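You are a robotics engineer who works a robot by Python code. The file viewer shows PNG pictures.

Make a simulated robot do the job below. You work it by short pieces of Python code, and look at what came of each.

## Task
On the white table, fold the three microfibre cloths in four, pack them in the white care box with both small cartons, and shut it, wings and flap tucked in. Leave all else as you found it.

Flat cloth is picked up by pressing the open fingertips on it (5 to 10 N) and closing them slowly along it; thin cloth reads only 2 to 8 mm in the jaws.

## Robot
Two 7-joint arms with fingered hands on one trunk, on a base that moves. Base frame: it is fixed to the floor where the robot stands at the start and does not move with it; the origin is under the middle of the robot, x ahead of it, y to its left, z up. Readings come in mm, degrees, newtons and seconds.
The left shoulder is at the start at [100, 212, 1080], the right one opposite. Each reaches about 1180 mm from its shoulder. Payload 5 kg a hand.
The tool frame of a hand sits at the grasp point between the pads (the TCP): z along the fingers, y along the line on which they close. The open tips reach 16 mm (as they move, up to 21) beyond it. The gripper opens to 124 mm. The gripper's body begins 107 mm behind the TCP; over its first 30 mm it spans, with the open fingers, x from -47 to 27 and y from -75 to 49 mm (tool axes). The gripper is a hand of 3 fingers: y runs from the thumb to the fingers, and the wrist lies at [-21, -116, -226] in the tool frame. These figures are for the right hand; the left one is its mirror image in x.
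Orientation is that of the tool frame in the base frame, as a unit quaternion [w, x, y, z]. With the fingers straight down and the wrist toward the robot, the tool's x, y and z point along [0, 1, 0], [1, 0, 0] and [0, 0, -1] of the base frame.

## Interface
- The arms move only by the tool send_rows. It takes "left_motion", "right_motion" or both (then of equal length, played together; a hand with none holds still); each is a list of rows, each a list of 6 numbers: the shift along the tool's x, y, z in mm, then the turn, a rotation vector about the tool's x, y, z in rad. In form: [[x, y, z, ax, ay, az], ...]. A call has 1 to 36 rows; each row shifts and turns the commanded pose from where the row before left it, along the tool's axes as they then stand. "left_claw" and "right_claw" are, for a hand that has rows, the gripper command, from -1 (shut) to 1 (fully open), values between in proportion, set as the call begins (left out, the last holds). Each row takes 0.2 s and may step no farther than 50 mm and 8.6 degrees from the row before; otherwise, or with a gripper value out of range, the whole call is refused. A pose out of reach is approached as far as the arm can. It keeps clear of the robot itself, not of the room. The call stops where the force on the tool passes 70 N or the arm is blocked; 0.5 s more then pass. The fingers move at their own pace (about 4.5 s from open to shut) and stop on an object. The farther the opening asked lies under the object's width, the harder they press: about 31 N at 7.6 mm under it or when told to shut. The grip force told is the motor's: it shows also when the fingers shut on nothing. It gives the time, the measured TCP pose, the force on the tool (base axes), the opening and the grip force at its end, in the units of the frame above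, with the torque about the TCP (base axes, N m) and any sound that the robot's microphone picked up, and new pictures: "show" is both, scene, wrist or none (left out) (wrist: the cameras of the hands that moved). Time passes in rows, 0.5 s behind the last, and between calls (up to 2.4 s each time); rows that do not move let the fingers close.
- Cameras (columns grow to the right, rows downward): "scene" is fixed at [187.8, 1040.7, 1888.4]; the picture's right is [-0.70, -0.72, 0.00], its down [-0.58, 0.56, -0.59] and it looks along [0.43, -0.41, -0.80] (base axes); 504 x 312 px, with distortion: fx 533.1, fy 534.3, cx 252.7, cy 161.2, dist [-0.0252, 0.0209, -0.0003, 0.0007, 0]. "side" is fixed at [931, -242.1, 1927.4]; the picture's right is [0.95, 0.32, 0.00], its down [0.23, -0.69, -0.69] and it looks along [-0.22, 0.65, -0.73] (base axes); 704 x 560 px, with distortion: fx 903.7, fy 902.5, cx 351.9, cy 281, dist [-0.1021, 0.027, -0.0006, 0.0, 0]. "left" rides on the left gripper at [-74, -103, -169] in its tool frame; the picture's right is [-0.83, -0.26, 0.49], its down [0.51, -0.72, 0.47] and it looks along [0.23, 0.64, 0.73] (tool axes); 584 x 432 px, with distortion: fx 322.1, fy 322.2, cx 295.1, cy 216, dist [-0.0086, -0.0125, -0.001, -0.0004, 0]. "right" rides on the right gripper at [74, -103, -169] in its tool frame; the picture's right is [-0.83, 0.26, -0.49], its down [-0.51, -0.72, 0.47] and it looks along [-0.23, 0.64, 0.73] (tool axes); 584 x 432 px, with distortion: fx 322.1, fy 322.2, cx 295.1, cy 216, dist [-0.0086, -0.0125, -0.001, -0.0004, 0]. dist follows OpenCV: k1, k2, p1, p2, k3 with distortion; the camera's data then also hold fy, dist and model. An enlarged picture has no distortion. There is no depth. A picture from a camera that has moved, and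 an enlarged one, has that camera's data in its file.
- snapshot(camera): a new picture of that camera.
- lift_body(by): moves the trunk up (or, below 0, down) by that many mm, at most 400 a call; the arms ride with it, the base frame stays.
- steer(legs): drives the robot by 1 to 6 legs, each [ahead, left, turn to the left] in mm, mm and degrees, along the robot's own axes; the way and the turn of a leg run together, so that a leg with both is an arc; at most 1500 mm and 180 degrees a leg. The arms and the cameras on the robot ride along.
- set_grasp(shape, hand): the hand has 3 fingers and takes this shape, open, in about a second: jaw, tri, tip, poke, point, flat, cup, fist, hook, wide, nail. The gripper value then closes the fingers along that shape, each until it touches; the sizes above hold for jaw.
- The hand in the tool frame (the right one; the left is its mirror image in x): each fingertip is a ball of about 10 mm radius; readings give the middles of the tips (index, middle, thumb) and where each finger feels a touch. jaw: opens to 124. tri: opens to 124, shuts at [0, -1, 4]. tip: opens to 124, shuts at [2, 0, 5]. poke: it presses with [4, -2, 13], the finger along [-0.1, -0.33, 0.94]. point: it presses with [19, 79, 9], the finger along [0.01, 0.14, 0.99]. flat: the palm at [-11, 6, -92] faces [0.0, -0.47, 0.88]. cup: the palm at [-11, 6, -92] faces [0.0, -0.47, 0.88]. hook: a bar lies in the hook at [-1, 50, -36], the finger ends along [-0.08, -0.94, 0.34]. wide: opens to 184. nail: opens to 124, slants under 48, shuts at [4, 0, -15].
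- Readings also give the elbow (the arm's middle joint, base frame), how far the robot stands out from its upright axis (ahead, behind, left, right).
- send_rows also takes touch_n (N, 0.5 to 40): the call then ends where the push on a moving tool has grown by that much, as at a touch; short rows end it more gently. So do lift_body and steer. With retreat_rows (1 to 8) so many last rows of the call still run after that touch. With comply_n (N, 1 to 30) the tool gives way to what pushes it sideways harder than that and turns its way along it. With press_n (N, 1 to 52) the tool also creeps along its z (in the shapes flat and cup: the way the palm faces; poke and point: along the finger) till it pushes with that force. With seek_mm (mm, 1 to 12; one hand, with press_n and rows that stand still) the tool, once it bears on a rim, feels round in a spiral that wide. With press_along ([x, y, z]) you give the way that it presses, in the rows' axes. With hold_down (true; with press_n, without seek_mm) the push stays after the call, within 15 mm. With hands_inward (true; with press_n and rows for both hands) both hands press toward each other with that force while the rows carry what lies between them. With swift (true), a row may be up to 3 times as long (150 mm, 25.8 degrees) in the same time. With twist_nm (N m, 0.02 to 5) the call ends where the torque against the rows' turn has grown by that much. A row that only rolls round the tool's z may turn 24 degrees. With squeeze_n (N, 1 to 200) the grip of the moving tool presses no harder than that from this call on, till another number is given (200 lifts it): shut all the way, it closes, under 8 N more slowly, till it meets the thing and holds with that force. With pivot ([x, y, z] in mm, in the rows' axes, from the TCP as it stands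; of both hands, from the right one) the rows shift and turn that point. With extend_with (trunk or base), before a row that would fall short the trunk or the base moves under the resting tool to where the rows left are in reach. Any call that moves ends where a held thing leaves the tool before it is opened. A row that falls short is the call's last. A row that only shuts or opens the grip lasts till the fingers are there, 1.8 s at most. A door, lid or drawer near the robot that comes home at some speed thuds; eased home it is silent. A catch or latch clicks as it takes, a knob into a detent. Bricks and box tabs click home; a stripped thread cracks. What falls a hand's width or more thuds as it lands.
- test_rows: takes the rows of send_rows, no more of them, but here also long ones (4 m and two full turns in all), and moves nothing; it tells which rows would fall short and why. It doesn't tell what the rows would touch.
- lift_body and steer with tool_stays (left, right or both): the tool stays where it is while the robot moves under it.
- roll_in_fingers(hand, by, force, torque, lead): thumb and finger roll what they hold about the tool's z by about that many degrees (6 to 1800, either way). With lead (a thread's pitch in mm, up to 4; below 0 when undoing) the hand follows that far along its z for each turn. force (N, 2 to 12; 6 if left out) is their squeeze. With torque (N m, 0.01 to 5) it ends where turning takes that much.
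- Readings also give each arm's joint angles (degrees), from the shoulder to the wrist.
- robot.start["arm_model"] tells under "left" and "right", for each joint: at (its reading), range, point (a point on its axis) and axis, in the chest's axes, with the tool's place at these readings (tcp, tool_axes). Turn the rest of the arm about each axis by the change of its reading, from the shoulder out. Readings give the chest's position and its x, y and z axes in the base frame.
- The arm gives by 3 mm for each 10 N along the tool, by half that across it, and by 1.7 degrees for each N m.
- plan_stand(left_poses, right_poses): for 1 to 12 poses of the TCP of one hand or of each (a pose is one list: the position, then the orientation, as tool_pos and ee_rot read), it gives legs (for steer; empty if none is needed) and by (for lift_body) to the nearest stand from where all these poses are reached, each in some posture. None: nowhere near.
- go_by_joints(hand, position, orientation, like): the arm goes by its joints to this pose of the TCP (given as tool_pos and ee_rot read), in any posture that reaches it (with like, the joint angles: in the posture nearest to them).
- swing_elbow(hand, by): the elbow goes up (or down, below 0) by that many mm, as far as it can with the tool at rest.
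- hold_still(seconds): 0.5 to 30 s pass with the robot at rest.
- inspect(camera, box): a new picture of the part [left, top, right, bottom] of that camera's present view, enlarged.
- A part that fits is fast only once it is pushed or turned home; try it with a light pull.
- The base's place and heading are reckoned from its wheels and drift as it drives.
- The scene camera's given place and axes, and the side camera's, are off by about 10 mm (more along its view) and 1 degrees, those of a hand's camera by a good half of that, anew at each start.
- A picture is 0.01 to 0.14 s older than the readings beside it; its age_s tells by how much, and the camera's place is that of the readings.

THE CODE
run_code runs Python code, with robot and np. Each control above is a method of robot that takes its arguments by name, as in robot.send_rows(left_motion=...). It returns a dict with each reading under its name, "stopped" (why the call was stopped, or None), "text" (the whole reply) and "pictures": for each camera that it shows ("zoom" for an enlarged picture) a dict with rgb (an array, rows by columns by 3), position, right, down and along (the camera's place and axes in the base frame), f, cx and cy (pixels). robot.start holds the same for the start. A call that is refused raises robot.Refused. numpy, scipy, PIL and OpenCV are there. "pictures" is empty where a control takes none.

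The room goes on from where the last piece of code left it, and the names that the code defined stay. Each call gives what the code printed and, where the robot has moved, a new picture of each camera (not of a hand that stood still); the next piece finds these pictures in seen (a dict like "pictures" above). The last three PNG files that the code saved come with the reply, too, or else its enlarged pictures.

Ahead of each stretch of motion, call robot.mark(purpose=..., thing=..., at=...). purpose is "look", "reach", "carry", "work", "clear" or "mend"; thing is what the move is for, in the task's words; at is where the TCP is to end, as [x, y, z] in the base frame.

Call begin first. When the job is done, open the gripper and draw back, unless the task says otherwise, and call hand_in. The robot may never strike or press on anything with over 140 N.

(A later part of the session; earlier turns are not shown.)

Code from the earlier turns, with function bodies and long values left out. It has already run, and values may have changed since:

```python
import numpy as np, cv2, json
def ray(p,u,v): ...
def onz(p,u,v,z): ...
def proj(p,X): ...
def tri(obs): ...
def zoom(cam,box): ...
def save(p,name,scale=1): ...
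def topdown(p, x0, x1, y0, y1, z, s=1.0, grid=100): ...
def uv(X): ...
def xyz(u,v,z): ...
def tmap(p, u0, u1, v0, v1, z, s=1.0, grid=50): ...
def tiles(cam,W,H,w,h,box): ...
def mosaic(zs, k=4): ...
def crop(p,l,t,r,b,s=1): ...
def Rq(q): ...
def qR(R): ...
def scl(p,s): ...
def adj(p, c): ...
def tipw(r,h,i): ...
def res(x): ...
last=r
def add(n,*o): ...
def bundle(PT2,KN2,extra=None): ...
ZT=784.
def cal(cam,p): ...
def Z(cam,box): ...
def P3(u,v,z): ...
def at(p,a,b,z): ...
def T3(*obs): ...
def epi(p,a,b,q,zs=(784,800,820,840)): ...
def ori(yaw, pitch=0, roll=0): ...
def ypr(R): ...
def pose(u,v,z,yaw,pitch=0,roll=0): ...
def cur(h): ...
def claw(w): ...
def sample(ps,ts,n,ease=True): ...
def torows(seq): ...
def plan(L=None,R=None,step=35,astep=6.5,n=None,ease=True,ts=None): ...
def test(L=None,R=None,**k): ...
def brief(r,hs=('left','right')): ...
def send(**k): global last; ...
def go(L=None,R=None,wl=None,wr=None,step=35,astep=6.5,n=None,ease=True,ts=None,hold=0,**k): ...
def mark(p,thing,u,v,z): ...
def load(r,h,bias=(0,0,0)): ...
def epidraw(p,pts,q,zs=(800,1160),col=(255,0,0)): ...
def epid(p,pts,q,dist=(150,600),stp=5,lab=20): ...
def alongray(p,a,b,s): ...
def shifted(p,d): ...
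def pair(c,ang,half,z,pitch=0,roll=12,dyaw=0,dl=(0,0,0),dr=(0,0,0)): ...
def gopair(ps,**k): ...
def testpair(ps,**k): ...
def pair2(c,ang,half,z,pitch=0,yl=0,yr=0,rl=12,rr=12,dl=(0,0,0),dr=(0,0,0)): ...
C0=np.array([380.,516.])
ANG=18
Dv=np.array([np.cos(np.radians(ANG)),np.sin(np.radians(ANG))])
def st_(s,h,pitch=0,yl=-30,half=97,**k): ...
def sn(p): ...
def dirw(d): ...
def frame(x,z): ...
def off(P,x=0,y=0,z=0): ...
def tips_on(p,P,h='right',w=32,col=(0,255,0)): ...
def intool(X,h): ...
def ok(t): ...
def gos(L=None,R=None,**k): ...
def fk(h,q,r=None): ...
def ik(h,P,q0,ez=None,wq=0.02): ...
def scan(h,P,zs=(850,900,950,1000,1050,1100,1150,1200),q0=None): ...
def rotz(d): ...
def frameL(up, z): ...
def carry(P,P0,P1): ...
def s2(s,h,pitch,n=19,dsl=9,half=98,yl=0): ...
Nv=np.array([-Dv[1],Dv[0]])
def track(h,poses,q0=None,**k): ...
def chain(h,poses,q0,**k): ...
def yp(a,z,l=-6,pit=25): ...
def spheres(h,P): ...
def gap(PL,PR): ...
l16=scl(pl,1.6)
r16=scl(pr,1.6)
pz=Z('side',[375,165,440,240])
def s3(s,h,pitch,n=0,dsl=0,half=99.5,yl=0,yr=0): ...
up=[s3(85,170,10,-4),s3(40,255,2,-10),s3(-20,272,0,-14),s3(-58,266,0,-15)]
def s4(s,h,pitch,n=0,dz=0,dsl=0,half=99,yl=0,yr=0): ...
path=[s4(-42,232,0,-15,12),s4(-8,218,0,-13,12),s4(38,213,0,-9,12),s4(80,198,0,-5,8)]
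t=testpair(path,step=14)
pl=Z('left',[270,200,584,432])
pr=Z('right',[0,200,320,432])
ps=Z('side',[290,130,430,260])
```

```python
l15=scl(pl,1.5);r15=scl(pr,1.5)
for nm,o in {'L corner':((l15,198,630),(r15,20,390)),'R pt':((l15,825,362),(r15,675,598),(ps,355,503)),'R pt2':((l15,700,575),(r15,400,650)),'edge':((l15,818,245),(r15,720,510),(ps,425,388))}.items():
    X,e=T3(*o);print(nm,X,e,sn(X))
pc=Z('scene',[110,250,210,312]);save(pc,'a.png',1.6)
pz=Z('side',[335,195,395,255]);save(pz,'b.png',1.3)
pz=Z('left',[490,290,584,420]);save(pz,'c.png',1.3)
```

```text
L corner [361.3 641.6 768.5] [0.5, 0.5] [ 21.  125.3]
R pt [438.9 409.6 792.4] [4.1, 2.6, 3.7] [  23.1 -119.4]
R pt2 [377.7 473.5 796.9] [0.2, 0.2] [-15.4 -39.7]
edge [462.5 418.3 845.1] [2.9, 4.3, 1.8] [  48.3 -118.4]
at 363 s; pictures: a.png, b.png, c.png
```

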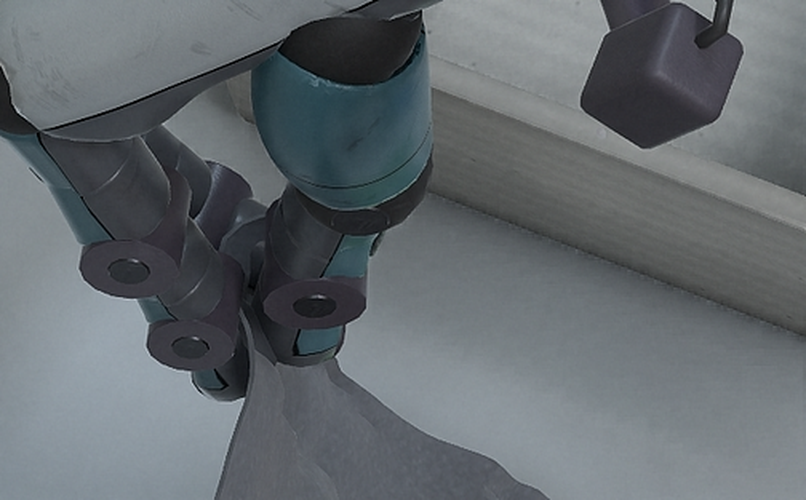

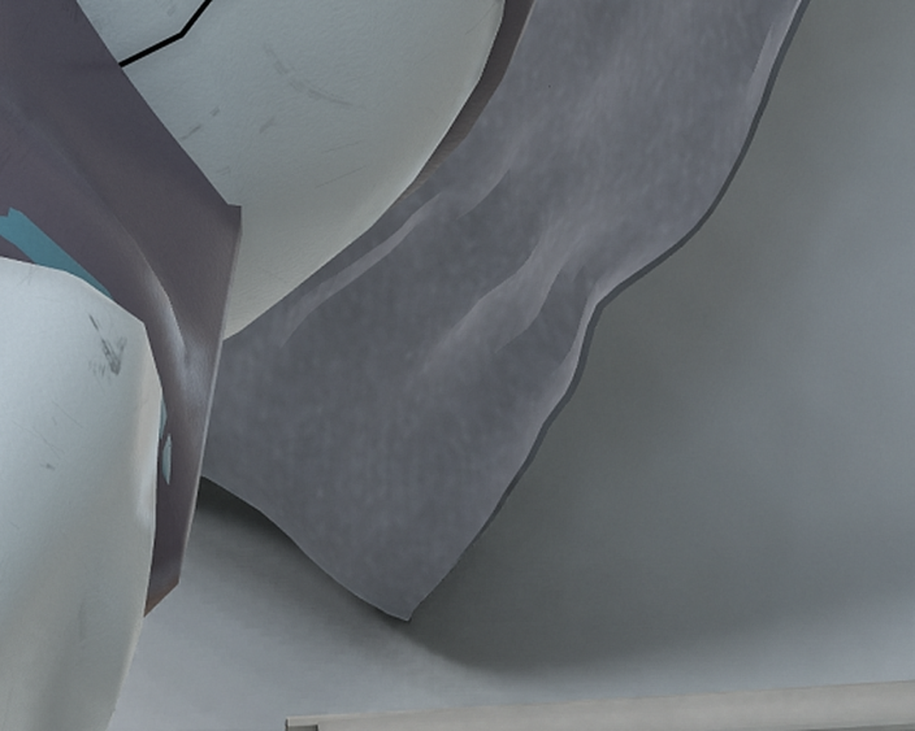

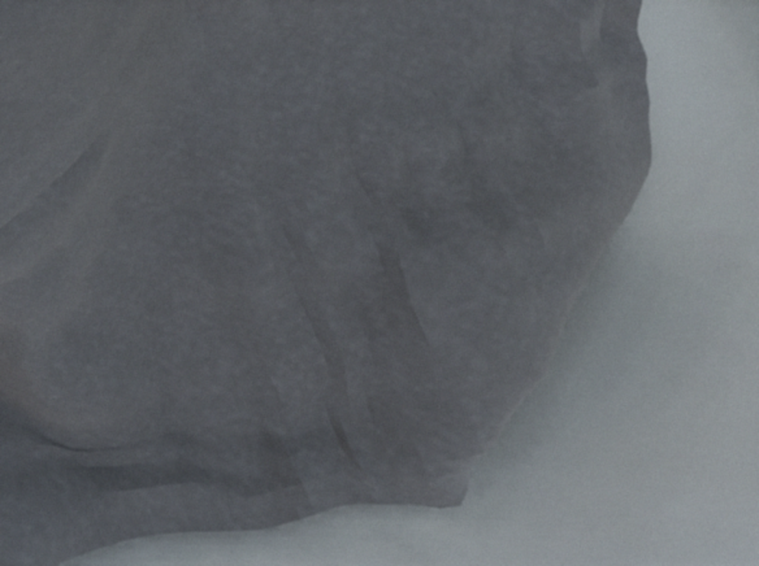

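```python
mark('work','grey cloth',*(C0+70*Dv),810)
path=[s4(125,171,0,-2,8),s4(168,136,2,0,8),s4(198,105,4,0,7)]
path2=[s4(165,103,9,0,7),s4(130,95,16,0,6),s4(102,78,22,0,5)]
t=testpair(path+path2,step=16)
if ok(t):
    r=gopair(path,step=16)
    ps=Z('side',[270,100,450,260]); save(ps,'d.png')
    r=gopair(path2,step=16,hold=1)
pl=cal('left',robot.snapshot(camera='left')['pictures']['left']); save(pl,'b.png',1.6)
pr=cal('right',robot.snapshot(camera='right')['pictures']['right']); save(pr,'c.png',1.6)
ps=Z('side',[270,100,450,260]); save(ps,'a.png')
```

```text
21 rows: every row is in reach
left fingertips at the last pose, as now bent (base frame): [[501.0, 1057.0, 866.0], [487.0, 1080.0, 860.0], [487.0, 1063.0, 862.0]]
right fingertips at the last pose, as now bent (base frame): [[623.0, 927.0, 860.0], [638.0, 906.0, 856.0], [622.0, 912.0, 856.0]]
t 365.6 stopped None
left uvz [537.5 671.5 896.6] ypr [ 17.9   4.2 -12.1] F [-0.1, -0.7, 0.0] w 0.0 g 31.4 elb [ -49.  648. 1084.] q [96, 50, -59, 64, 70, -51, 20]
right uvz [599.2 483.1 889.5] ypr [18.4  4.  11.9] F [0.4, -0.4, 0.2] w 0.0 g 30.9 elb [ 225.   30. 1127.] q [110, -9, -83, 37, 56, -49, 50]
  > left joints allow a turn about the tool's z of: [60.0, -110.0]
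  > right joints allow a turn about the tool's z of: [30.0, -40.0]
t 367.9 stopped None
left uvz [446.4 641.1 867.2] ypr [ 18.3  21.8 -12.1] F [-0.1, -0.6, 0.0] w 0.0 g 31.2 elb [-191.  699. 1065.] q [78, 65, -55, 92, 42, -31, 50]
right uvz [507.7 453.7 861.4] ypr [17.8 21.9 12.1] F [0.1, 0.0, 0.5] w 0.0 g 30.8 elb [ 251.  -97. 1080.] q [105, 7, -92, 76, 19, -54, 89]
  > left joints allow a turn about the tool's z of: [10.0, -160.0]
  > right joints allow a turn about the tool's z of: [100.0, -130.0]
at 368 s; pictures: scene, right, left, side, b.png, c.png, a.png
```

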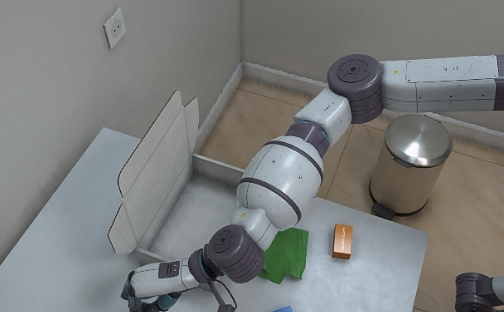

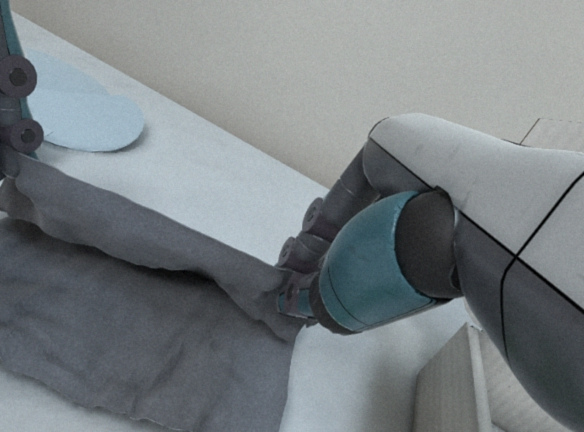

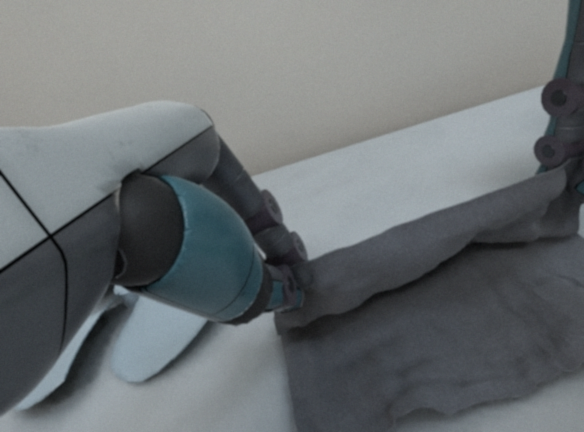

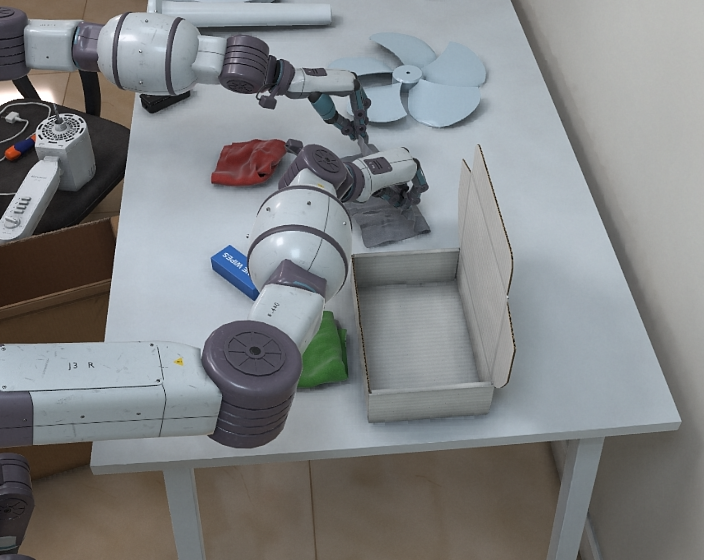

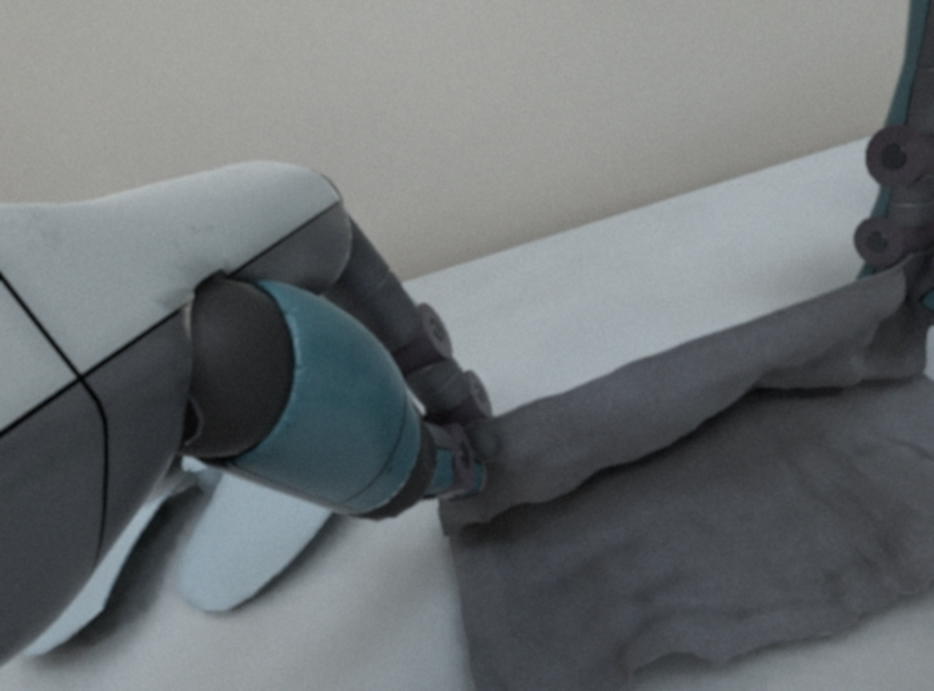

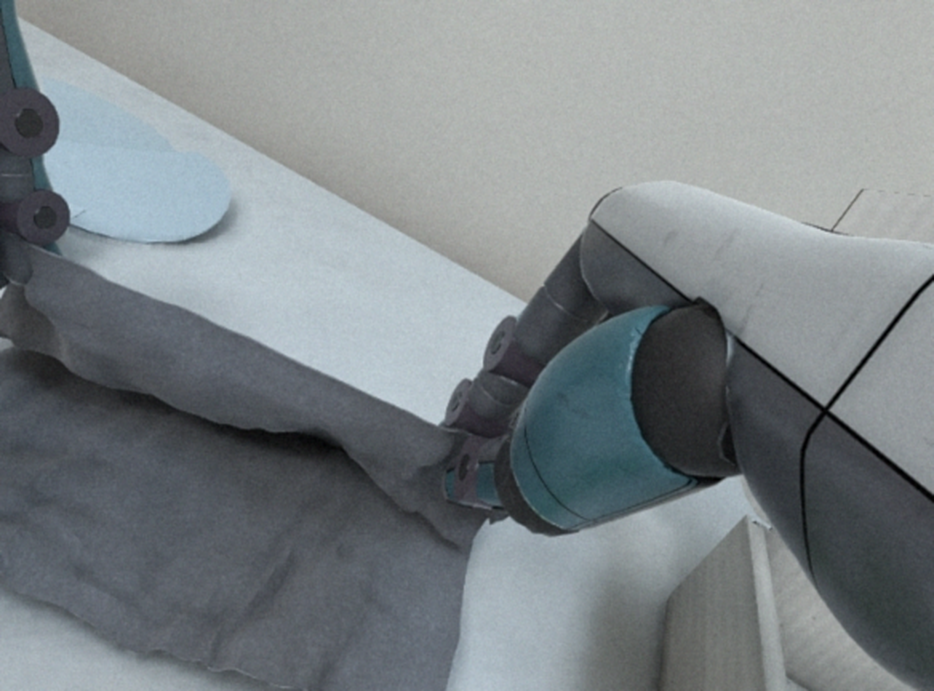

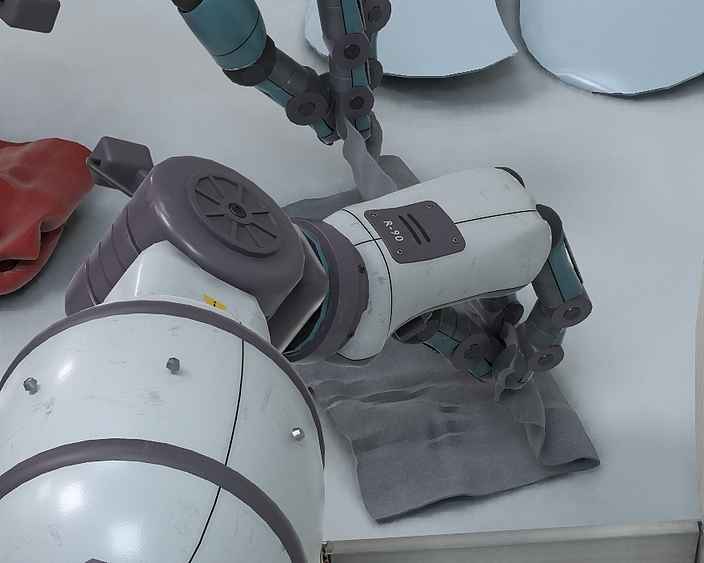

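```python
l16=scl(pl,1.6);r16=scl(pr,1.6)
for nm,(p,a,b,z) in {'L edge0':(l16,473,688,781),'L edge':(l16,450,540,783),'L b0':(l16,628,686,782),'L b1':(l16,720,662,783),'L b2':(l16,930,592,784),'R edge0':(r16,447,688,783),'R edge':(r16,470,560,785),'R b1':(r16,215,668,784),'R b2':(r16,5,592,784),'side corner':(ps,378,523,786),'side crease':(ps,599,462,790),'side Lcrease':(ps,398,157,790),'side Ledge':(ps,285,208,786)}.items():
    X=at(p,a,b,z);print(nm,X,sn(X))
print(sn(uv(cur('left')[0])),sn(uv(cur('right')[0])))
```

```text
L edge0 [401.9 663.3 781. ] [ 66.4 133.4]
L edge [475.5 689.3 783. ] [144.4 135.3]
L b0 [401.5 599.5 782. ] [46.3 72.8]
L b1 [408.5 565.9 783. ] [42.5 38.7]
L b2 [427.7 492.8 784. ] [ 38.2 -36.8]
R edge0 [472.1 419.9 783. ] [  57.9 -119.8]
R edge [530.2 436.7 785. ] [ 118.3 -121.8]
R b1 [427.9 493.7 784. ] [ 38.7 -36. ]
R b2 [405.3 565.1 784. ] [39.3 38.9]
side corner [447.3 408.8 786. ] [  30.8 -122.7]
side crease [564.9 439.4 790. ] [ 152.2 -130. ]
side Lcrease [488.  697.9 790. ] [158.9 139.6]
side Ledge [420.5 662.8 786. ] [ 83.9 127.1]
[101.8  98.4] [102.2 -98.7]
at 368 s; pictures: none, as the robot has not moved
```

```python
path=[s4(80,54,30,4,3,4),s4(66,26,35,6,0,6)]
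t=testpair(path,step=12)
if ok(t): r=gopair(path,step=12,hold=1)
pl=cal('left',robot.snapshot(camera='left')['pictures']['left']); save(pl,'b.png',1.6)
pr=cal('right',robot.snapshot(camera='right')['pictures']['right']); save(pr,'c.png',1.6)
ps=Z('side',[270,100,450,260]); save(ps,'a.png')
```

```text
8 rows: every row is in reach
left fingertips at the last pose, as now bent (base frame): [[475.0, 1042.0, 809.0], [461.0, 1066.0, 805.0], [461.0, 1049.0, 804.0]]
right fingertips at the last pose, as now bent (base frame): [[591.0, 907.0, 810.0], [607.0, 887.0, 806.0], [591.0, 893.0, 803.0]]
t 370.2 stopped None
left uvz [416.3 638.9 810. ] ypr [ 17.9  35.1 -11.8] F [0.5, -1.5, -0.2] w 0.0 g 31.0 elb [-249.  678.  990.] q [53, 62, -36, 95, 5, -20, 73]
right uvz [470.8 448.4 810.1] ypr [17.6 35.1 12.2] F [-0.8, 1.3, 0.5] w 0.0 g 31.0 elb [ 232. -113. 1017.] q [97, 8, -95, 82, -8, -58, 103]
  > left joints allow a turn about the tool's z of: [300.0, -170.0]
  > right joints allow a turn about the tool's z of: [130.0, -350.0]
at 370 s; pictures: scene, right, left, side, b.png, c.png, a.png
```

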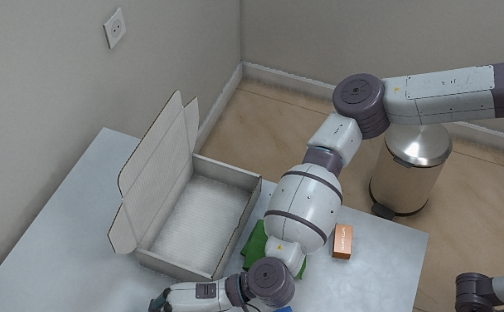

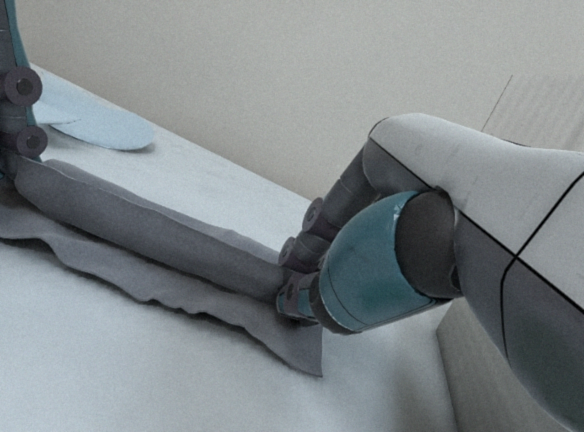

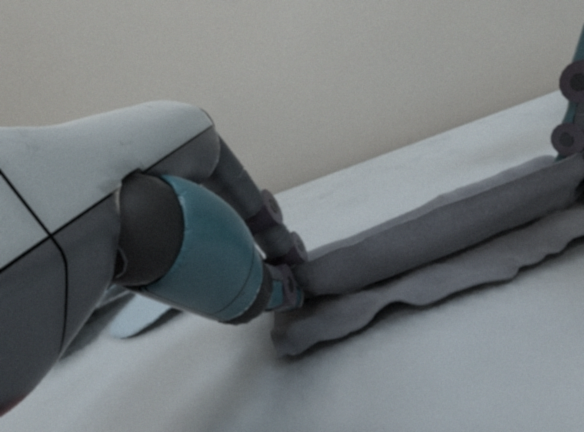

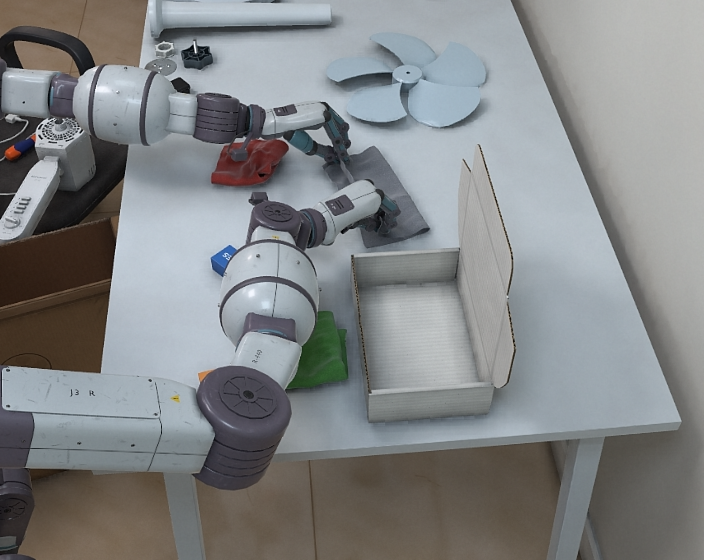

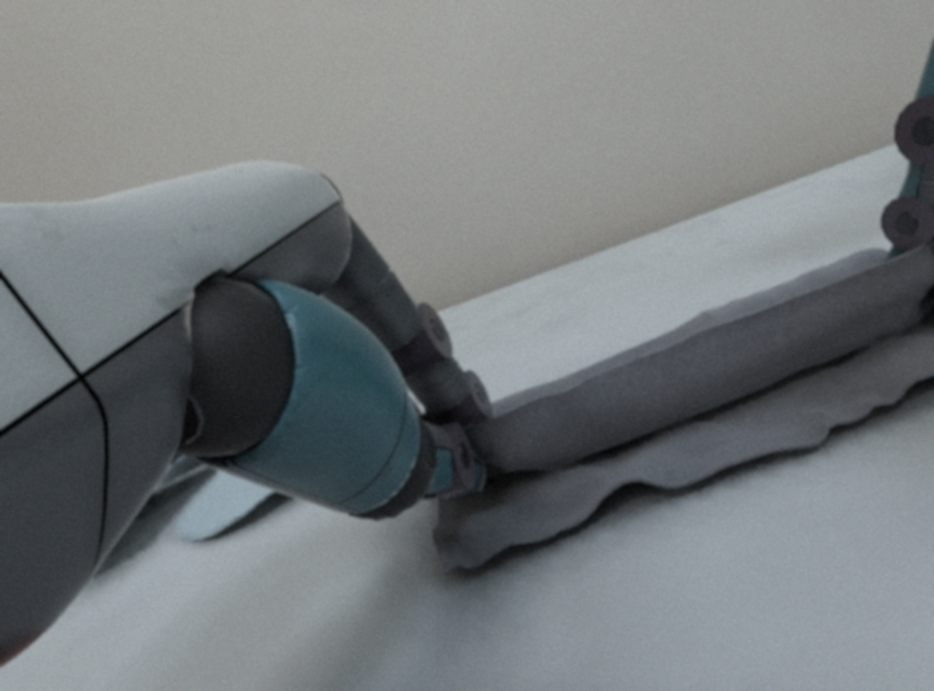

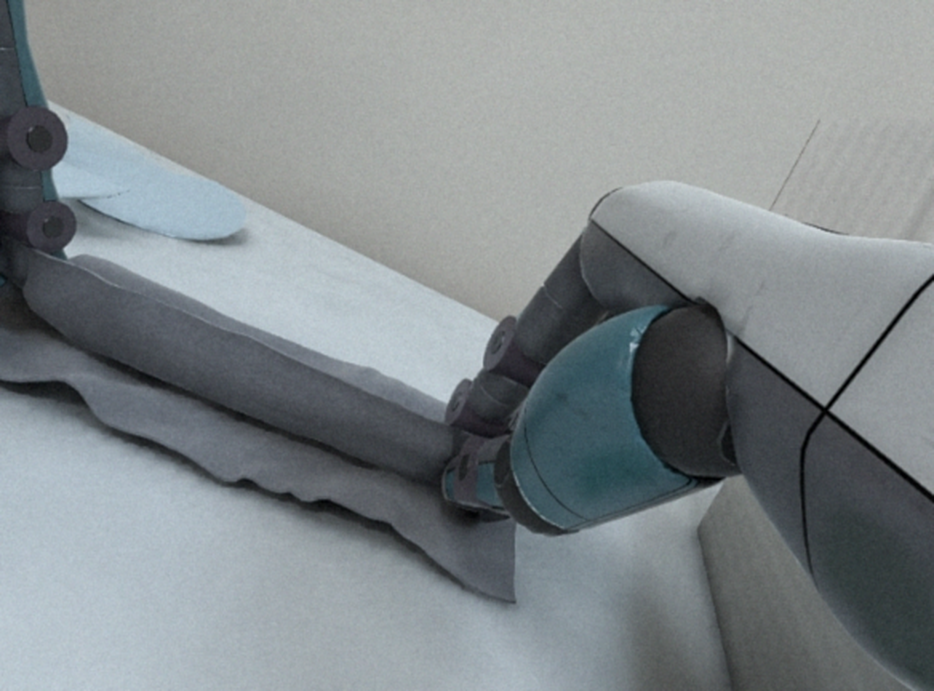

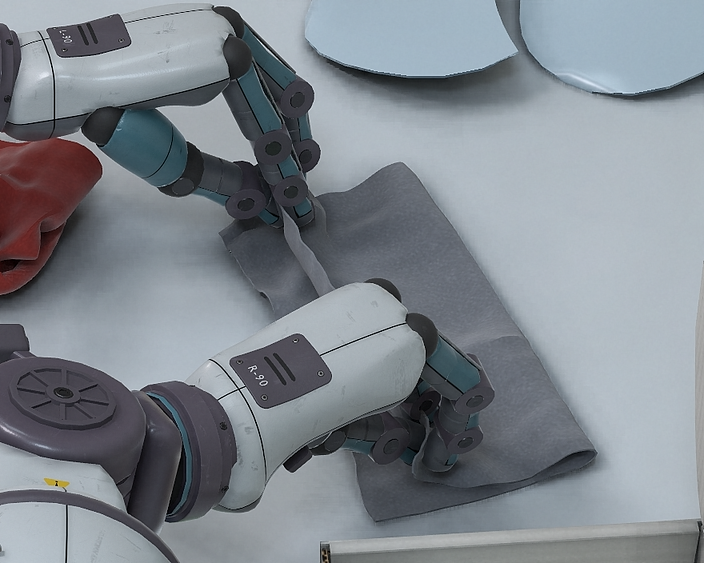

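```python
mark('clear','grey cloth',*(C0+5*Dv),860)
p1=[s4(64,34,35,6,0,6)]
r=gopair(p1,wl=24,wr=24,n=4,hold=2)
pl=cal('left',robot.snapshot(camera='left')['pictures']['left']); save(pl,'b.png',1.6)
pr=cal('right',robot.snapshot(camera='right')['pictures']['right']); save(pr,'c.png',1.6)
ps=Z('side',[300,120,440,260]); save(ps,'a.png')
```

```text
t 371.5 stopped None
left uvz [413.8 637.7 817.9] ypr [ 17.9  35.1 -11.7] F [-0.6, -0.4, -0.3] w 25.2 g 0.1 elb [-251.  681.  995.] q [53, 63, -36, 96, 5, -21, 73]
right uvz [470.1 447.  818.3] ypr [18.6 35.2 11.5] F [0.7, 0.0, 0.6] w 26.4 g 0.1 elb [ 235. -115. 1025.] q [98, 8, -96, 83, -7, -58, 102]
  > left_mean force: [-0.61, -0.37, -0.27]
  > right_mean force: [0.6, -0.03, 0.65]
  > left joints allow a turn about the tool's z of: [300.0, -160.0]
  > right joints allow a turn about the tool's z of: [130.0, -350.0]
at 372 s; pictures: scene, right, left, side, b.png, c.png, a.png
```

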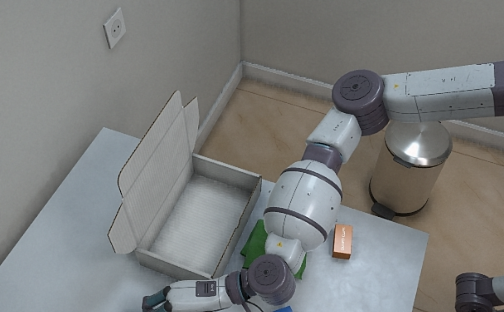

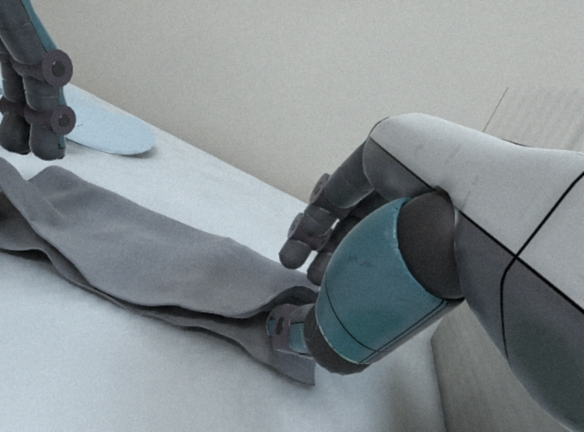

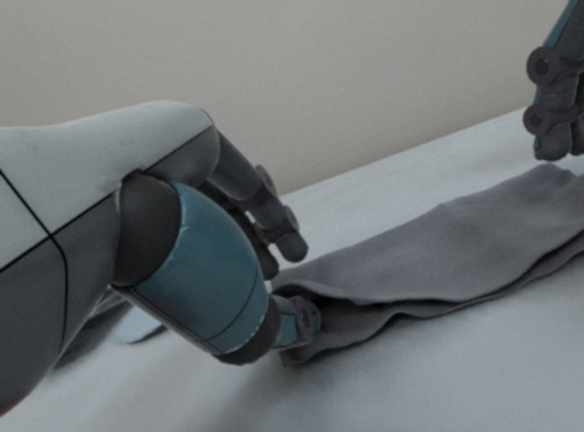

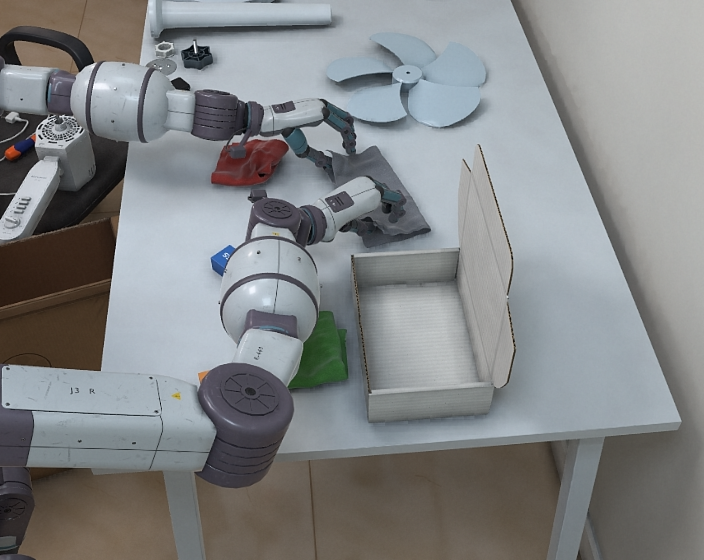

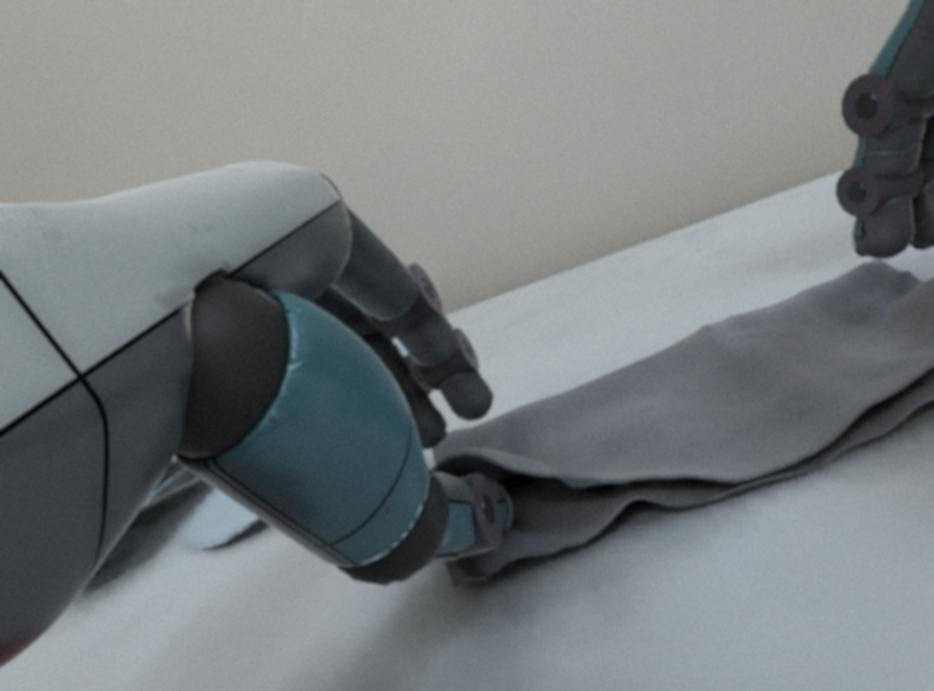

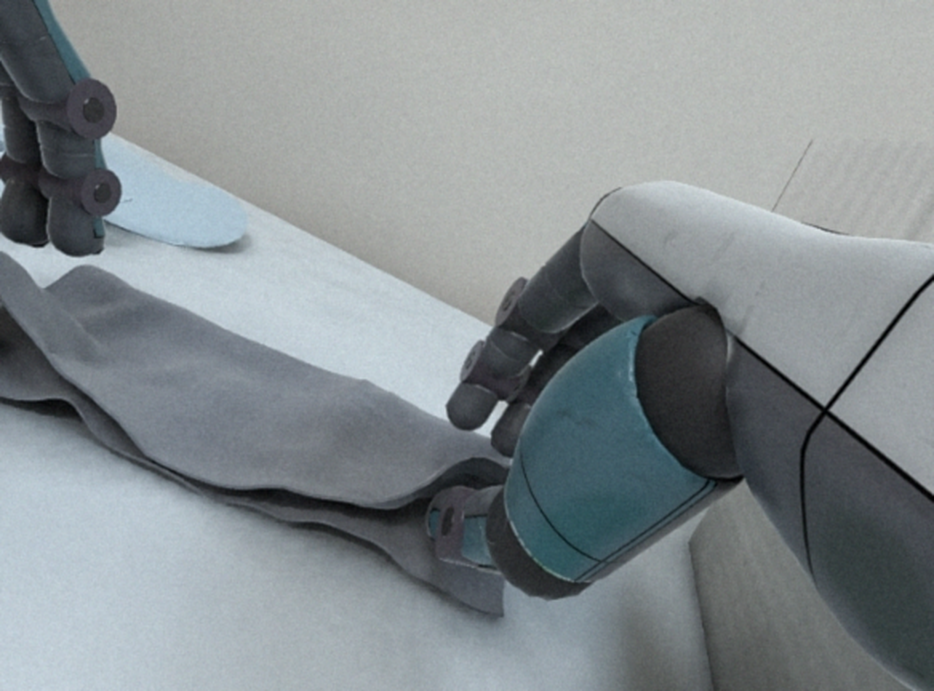

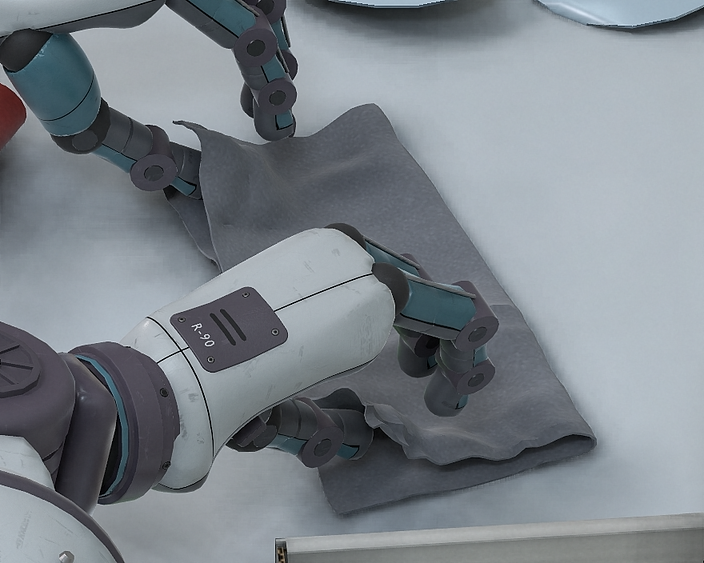

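```python
a1=s4(36,40,35,6,0,6,100);a2=s4(18,80,27,6,0,6,108)
c=C0+95*Dv+24*Nv
Lp=[a1[0],a2[0],pose(410,610,885,-28,10,-5),pose(c[0],c[1],850,-72,-0.5,0)]
Rp=[a1[1],a2[1],pose(335,360,915,12,14,10),pose(255,270,945,5,5,10)]
rows,seqs=plan(Lp,Rp,step=22);print(min(round(gap(a,b)) for a,b in zip(seqs['left'],seqs['right'])))
t=test(Lp,Rp,step=22)
if ok(t):
    r=go(Lp[:2],Rp[:2],step=14)
    mark('reach','grey cloth',c[0],c[1],795)
    r=go(Lp[2:],Rp[2:],step=28,wl=66,wr=66,hold=1)
ps=Z('side',[270,100,450,260]); save(ps,'a.png')
pr=Z('right',[20,0,300,200]);save(pr,'b.png',1.5)
pl=cal('left',robot.snapshot(camera='left')['pictures']['left']); save(pl,'c.png',1.6)
```

```text
67
23 rows: every row is in reach
left fingertips at the last pose, as now bent (base frame): [[545.0, 978.0, 845.0], [564.0, 995.0, 845.0], [522.0, 1018.0, 846.0]]
right fingertips at the last pose, as now bent (base frame): [[484.0, 663.0, 945.0], [494.0, 643.0, 940.0], [448.0, 634.0, 941.0]]
t 373.4 stopped None
left uvz [367.4 631.9 863.6] ypr [ 17.9  27.  -12.4] F [-0.3, -0.4, -0.4] w 24.9 g 0.1 elb [-275.  712. 1077.] q [60, 73, -44, 104, 24, -27, 67]
right uvz [428.6 424.6 863.8] ypr [17.7 26.6 12.1] F [0.3, -0.1, 0.7] w 26.4 g 0.0 elb [ 250. -141. 1059.] q [102, 12, -93, 93, 8, -65, 96]
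  > left joints allow a turn about the tool's z of: [20.0, -150.0]
  > right joints allow a turn about the tool's z of: [120.0, -220.0]
t 377.5 stopped None
left uvz [463.  568.7 849.7] ypr [-72.   -0.7  -0.3] F [0.1, -0.4, 0.3] w 64.7 g 0.0 elb [  13.  605. 1089.] q [100, 41, -64, 50, 106, -83, -80]
right uvz [255.6 269.4 944.7] ypr [5.2 5.3 9.9] F [0.4, -0.2, 0.2] w 63.2 g 0.0 elb [ 256. -222. 1091.] q [105, 22, -83, 124, 36, -100, 102]
  > left joints allow a turn about the tool's z of: [30.0, -240.0]
  > right joints allow a turn about the tool's z of: [70.0, -270.0]
at 378 s; pictures: scene, right, left, side, a.png, b.png, c.png
```

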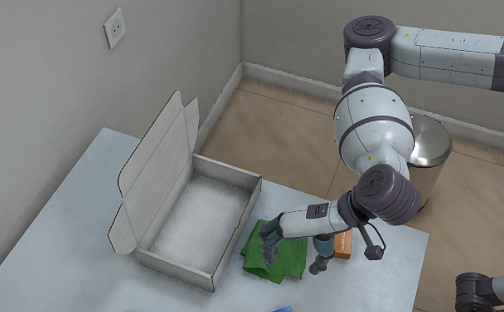

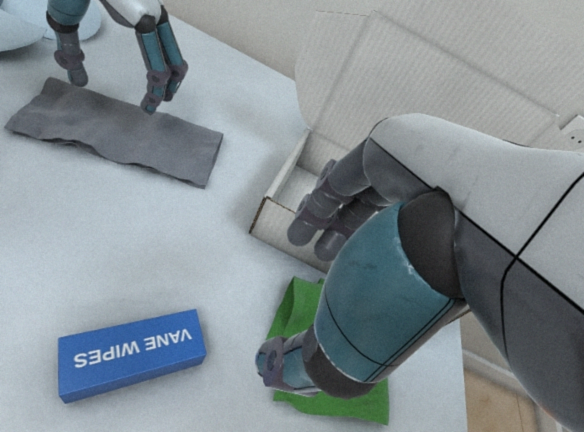

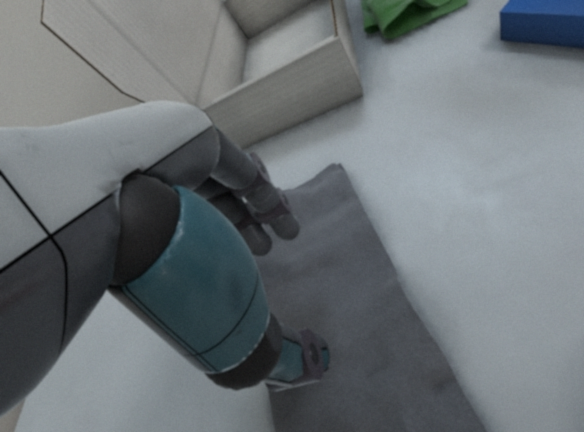

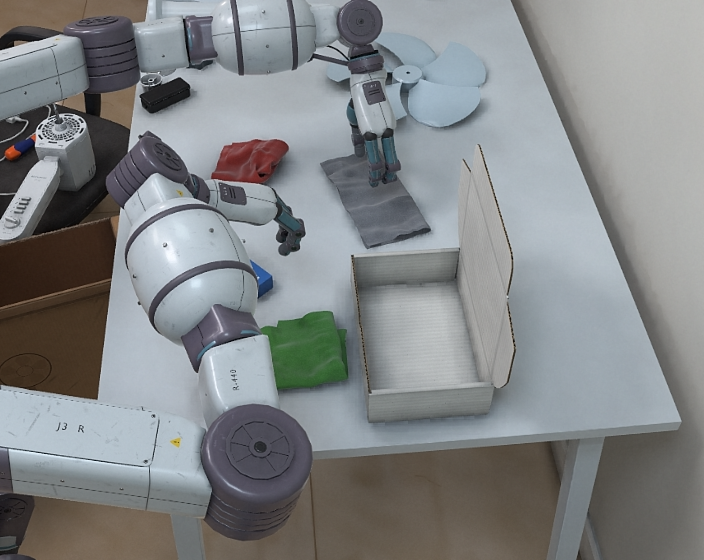

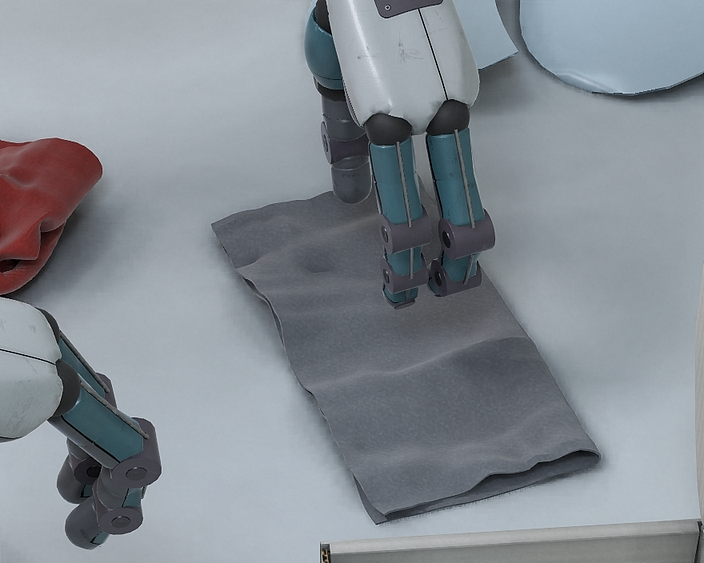

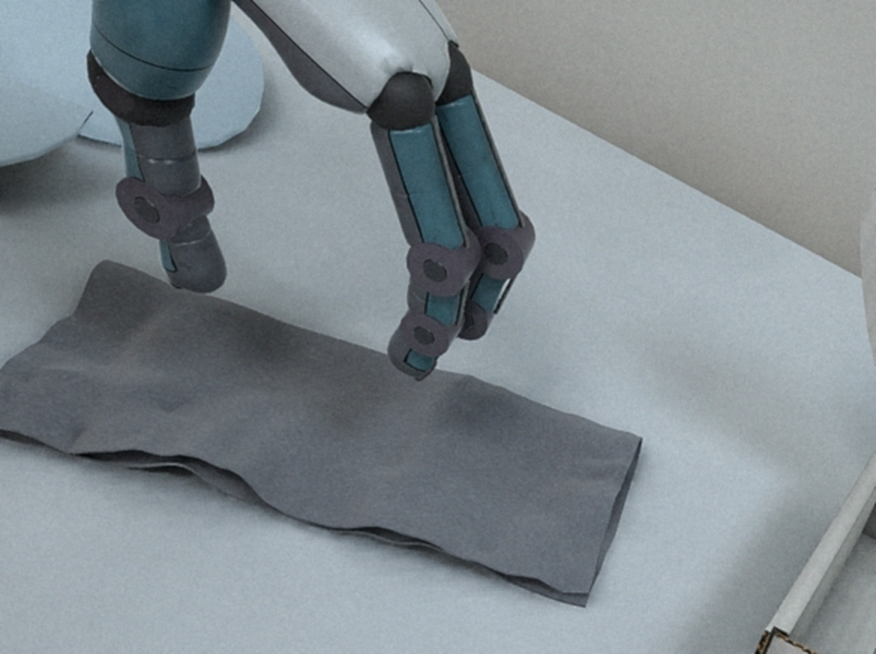

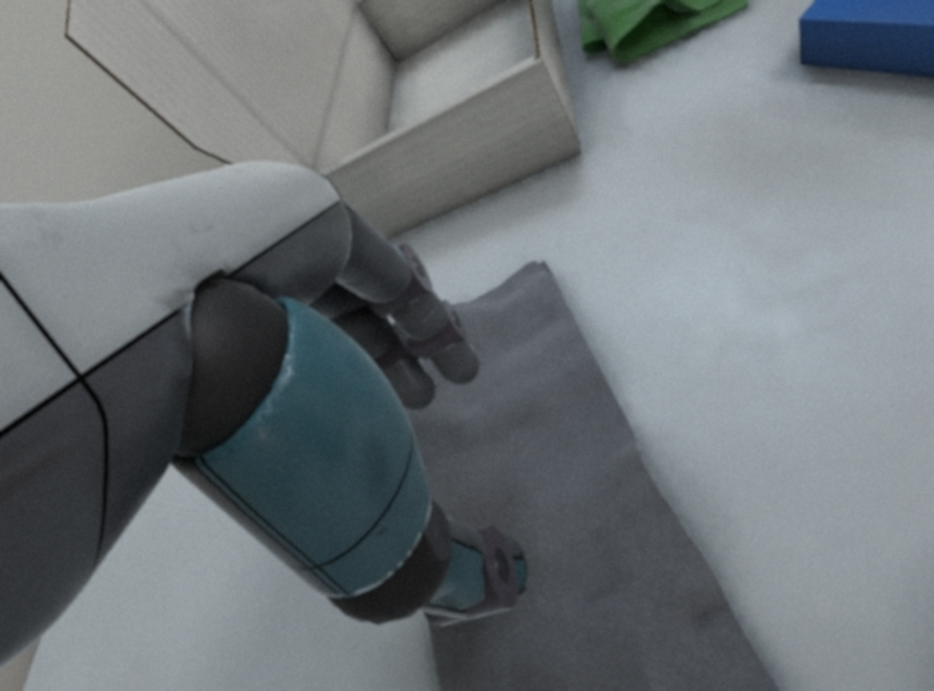

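```python
r15=scl(pr,1.5)
E={}
for nm,(p,a,b,z) in {'R corner':(ps,380,521,787),'R crease':(ps,600,456,790),'L corner':(ps,211,224,787),'r R corner':(r15,586,600,786),'r R crease':(r15,641,440,790),'r L crease':(r15,103,262,790)}.items():
    X=at(p,a,b,z);E[nm]=sn(X);print(nm,X,sn(X))
```

```text
R corner [448.3 409.2 787. ] [  31.9 -122.7]
R crease [566.1 443.8 790. ] [ 154.7 -126.2]
L corner [378.1 651.1 787. ] [ 39.9 129.1]
r R corner [442.  408.8 786. ] [  25.8 -121.1]
r R crease [559.7 440.7 790. ] [ 147.6 -127.1]
r L crease [491.5 685.9 790. ] [158.5 127.2]
at 378 s; pictures: none, as the robot has not moved
```

```python
c=C0+96*Dv+19*Nv
bias=np.array(last['left_ft_torque'])
r=go(L=[pose(c[0],c[1],803,-73.3,-0.5,0)],wl=66,step=12)
r=send(left_motion=[[0]*6]*7,press_n=9)
print(load(r,'left',bias), r['left_ft_torque'])
pr=Z('right',[0,20,260,210]);save(pr,'b.png',1.5)
```

```text
t 379.1 stopped None
left uvz [465.1 563.4 803.3] ypr [-73.1  -0.5  -0.1] F [0.2, 0.0, 0.4] w 64.7 g 0.1 elb [  20.  593. 1072.] q [98, 39, -65, 46, 107, -81, -84]
  > left joints allow a turn about the tool's z of: [30.0, -240.0]
t 380.7 stopped None
left uvz [465.1 563.2 793. ] ypr [-73.1  -0.3   0.1] F [0.0, 0.3, 9.6] w 65.5 g 0.0 elb [  21.  590. 1067.] q [97, 39, -65, 45, 107, -80, -85]
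  > left_mean force: [-0.15, -0.03, 4.73]
  > right_mean force: [0.32, -0.48, 0.2]
  > left joints allow a turn about the tool's z of: [20.0, -240.0]
[ 0.1 -4.8] [0.14, 0.06, 0.0]
at 381 s; pictures: scene, left, side, b.png
```

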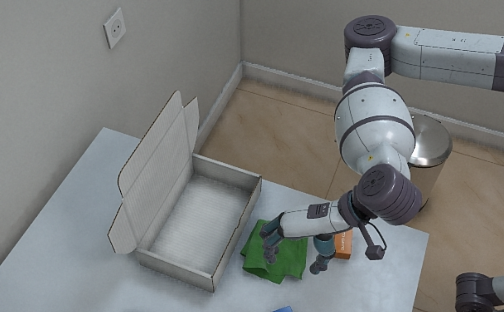

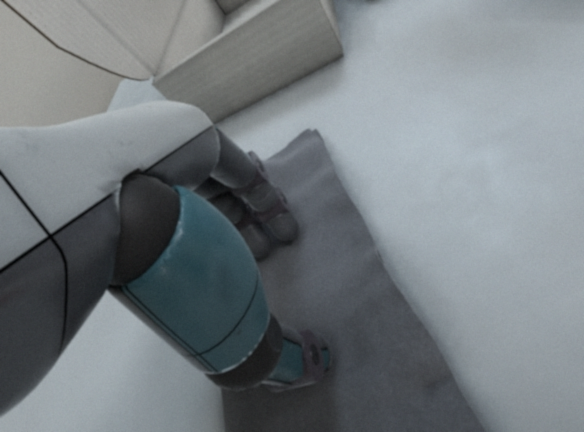

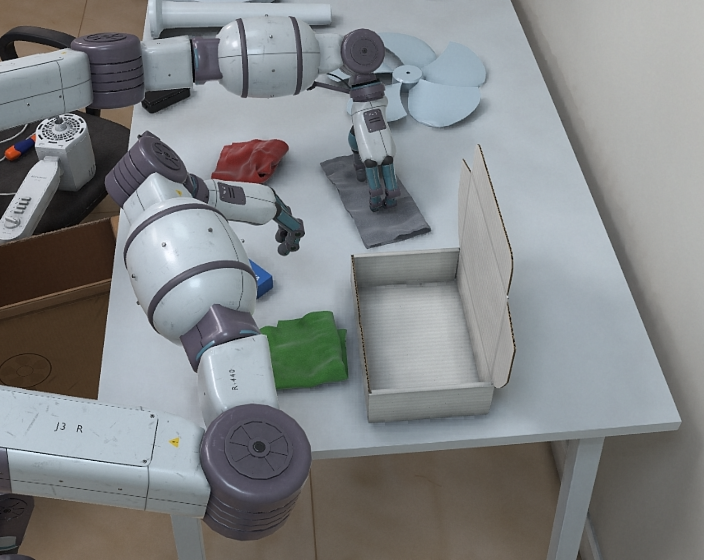

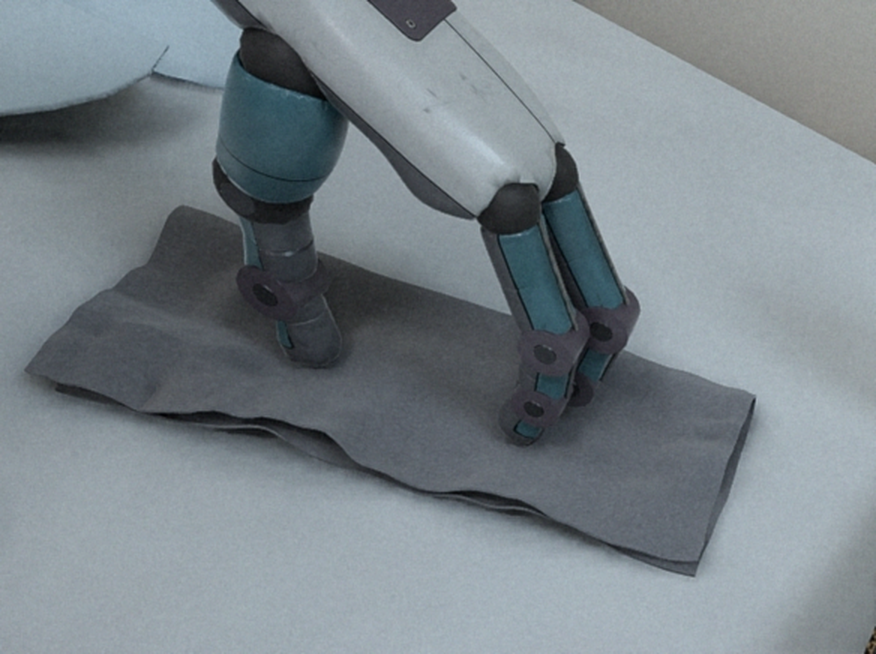

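```python
r15=scl(pr,1.5)
for nm,(a,b,z) in {'thumb':(316,345,795),'index':(524,424,795),'L end':(110,290,790),'R end':(728,480,786)}.items(): print(nm,sn(at(r15,a,b,z)))
g1=Z('side',[245,295,365,405]);save(g1,'a.png',1.2)
g2=Z('scene',[232,212,322,292]);save(g2,'b.png',1.7)
g3=Z('right',[240,265,420,432]);save(g3,'c.png',1.4)
```

```text
thumb [87.5 45.7]
index [ 75.  -38.7]
L end [ 91.2 121.3]
R end [  86.6 -124.6]
at 381 s; pictures: a.png, b.png, c.png
```

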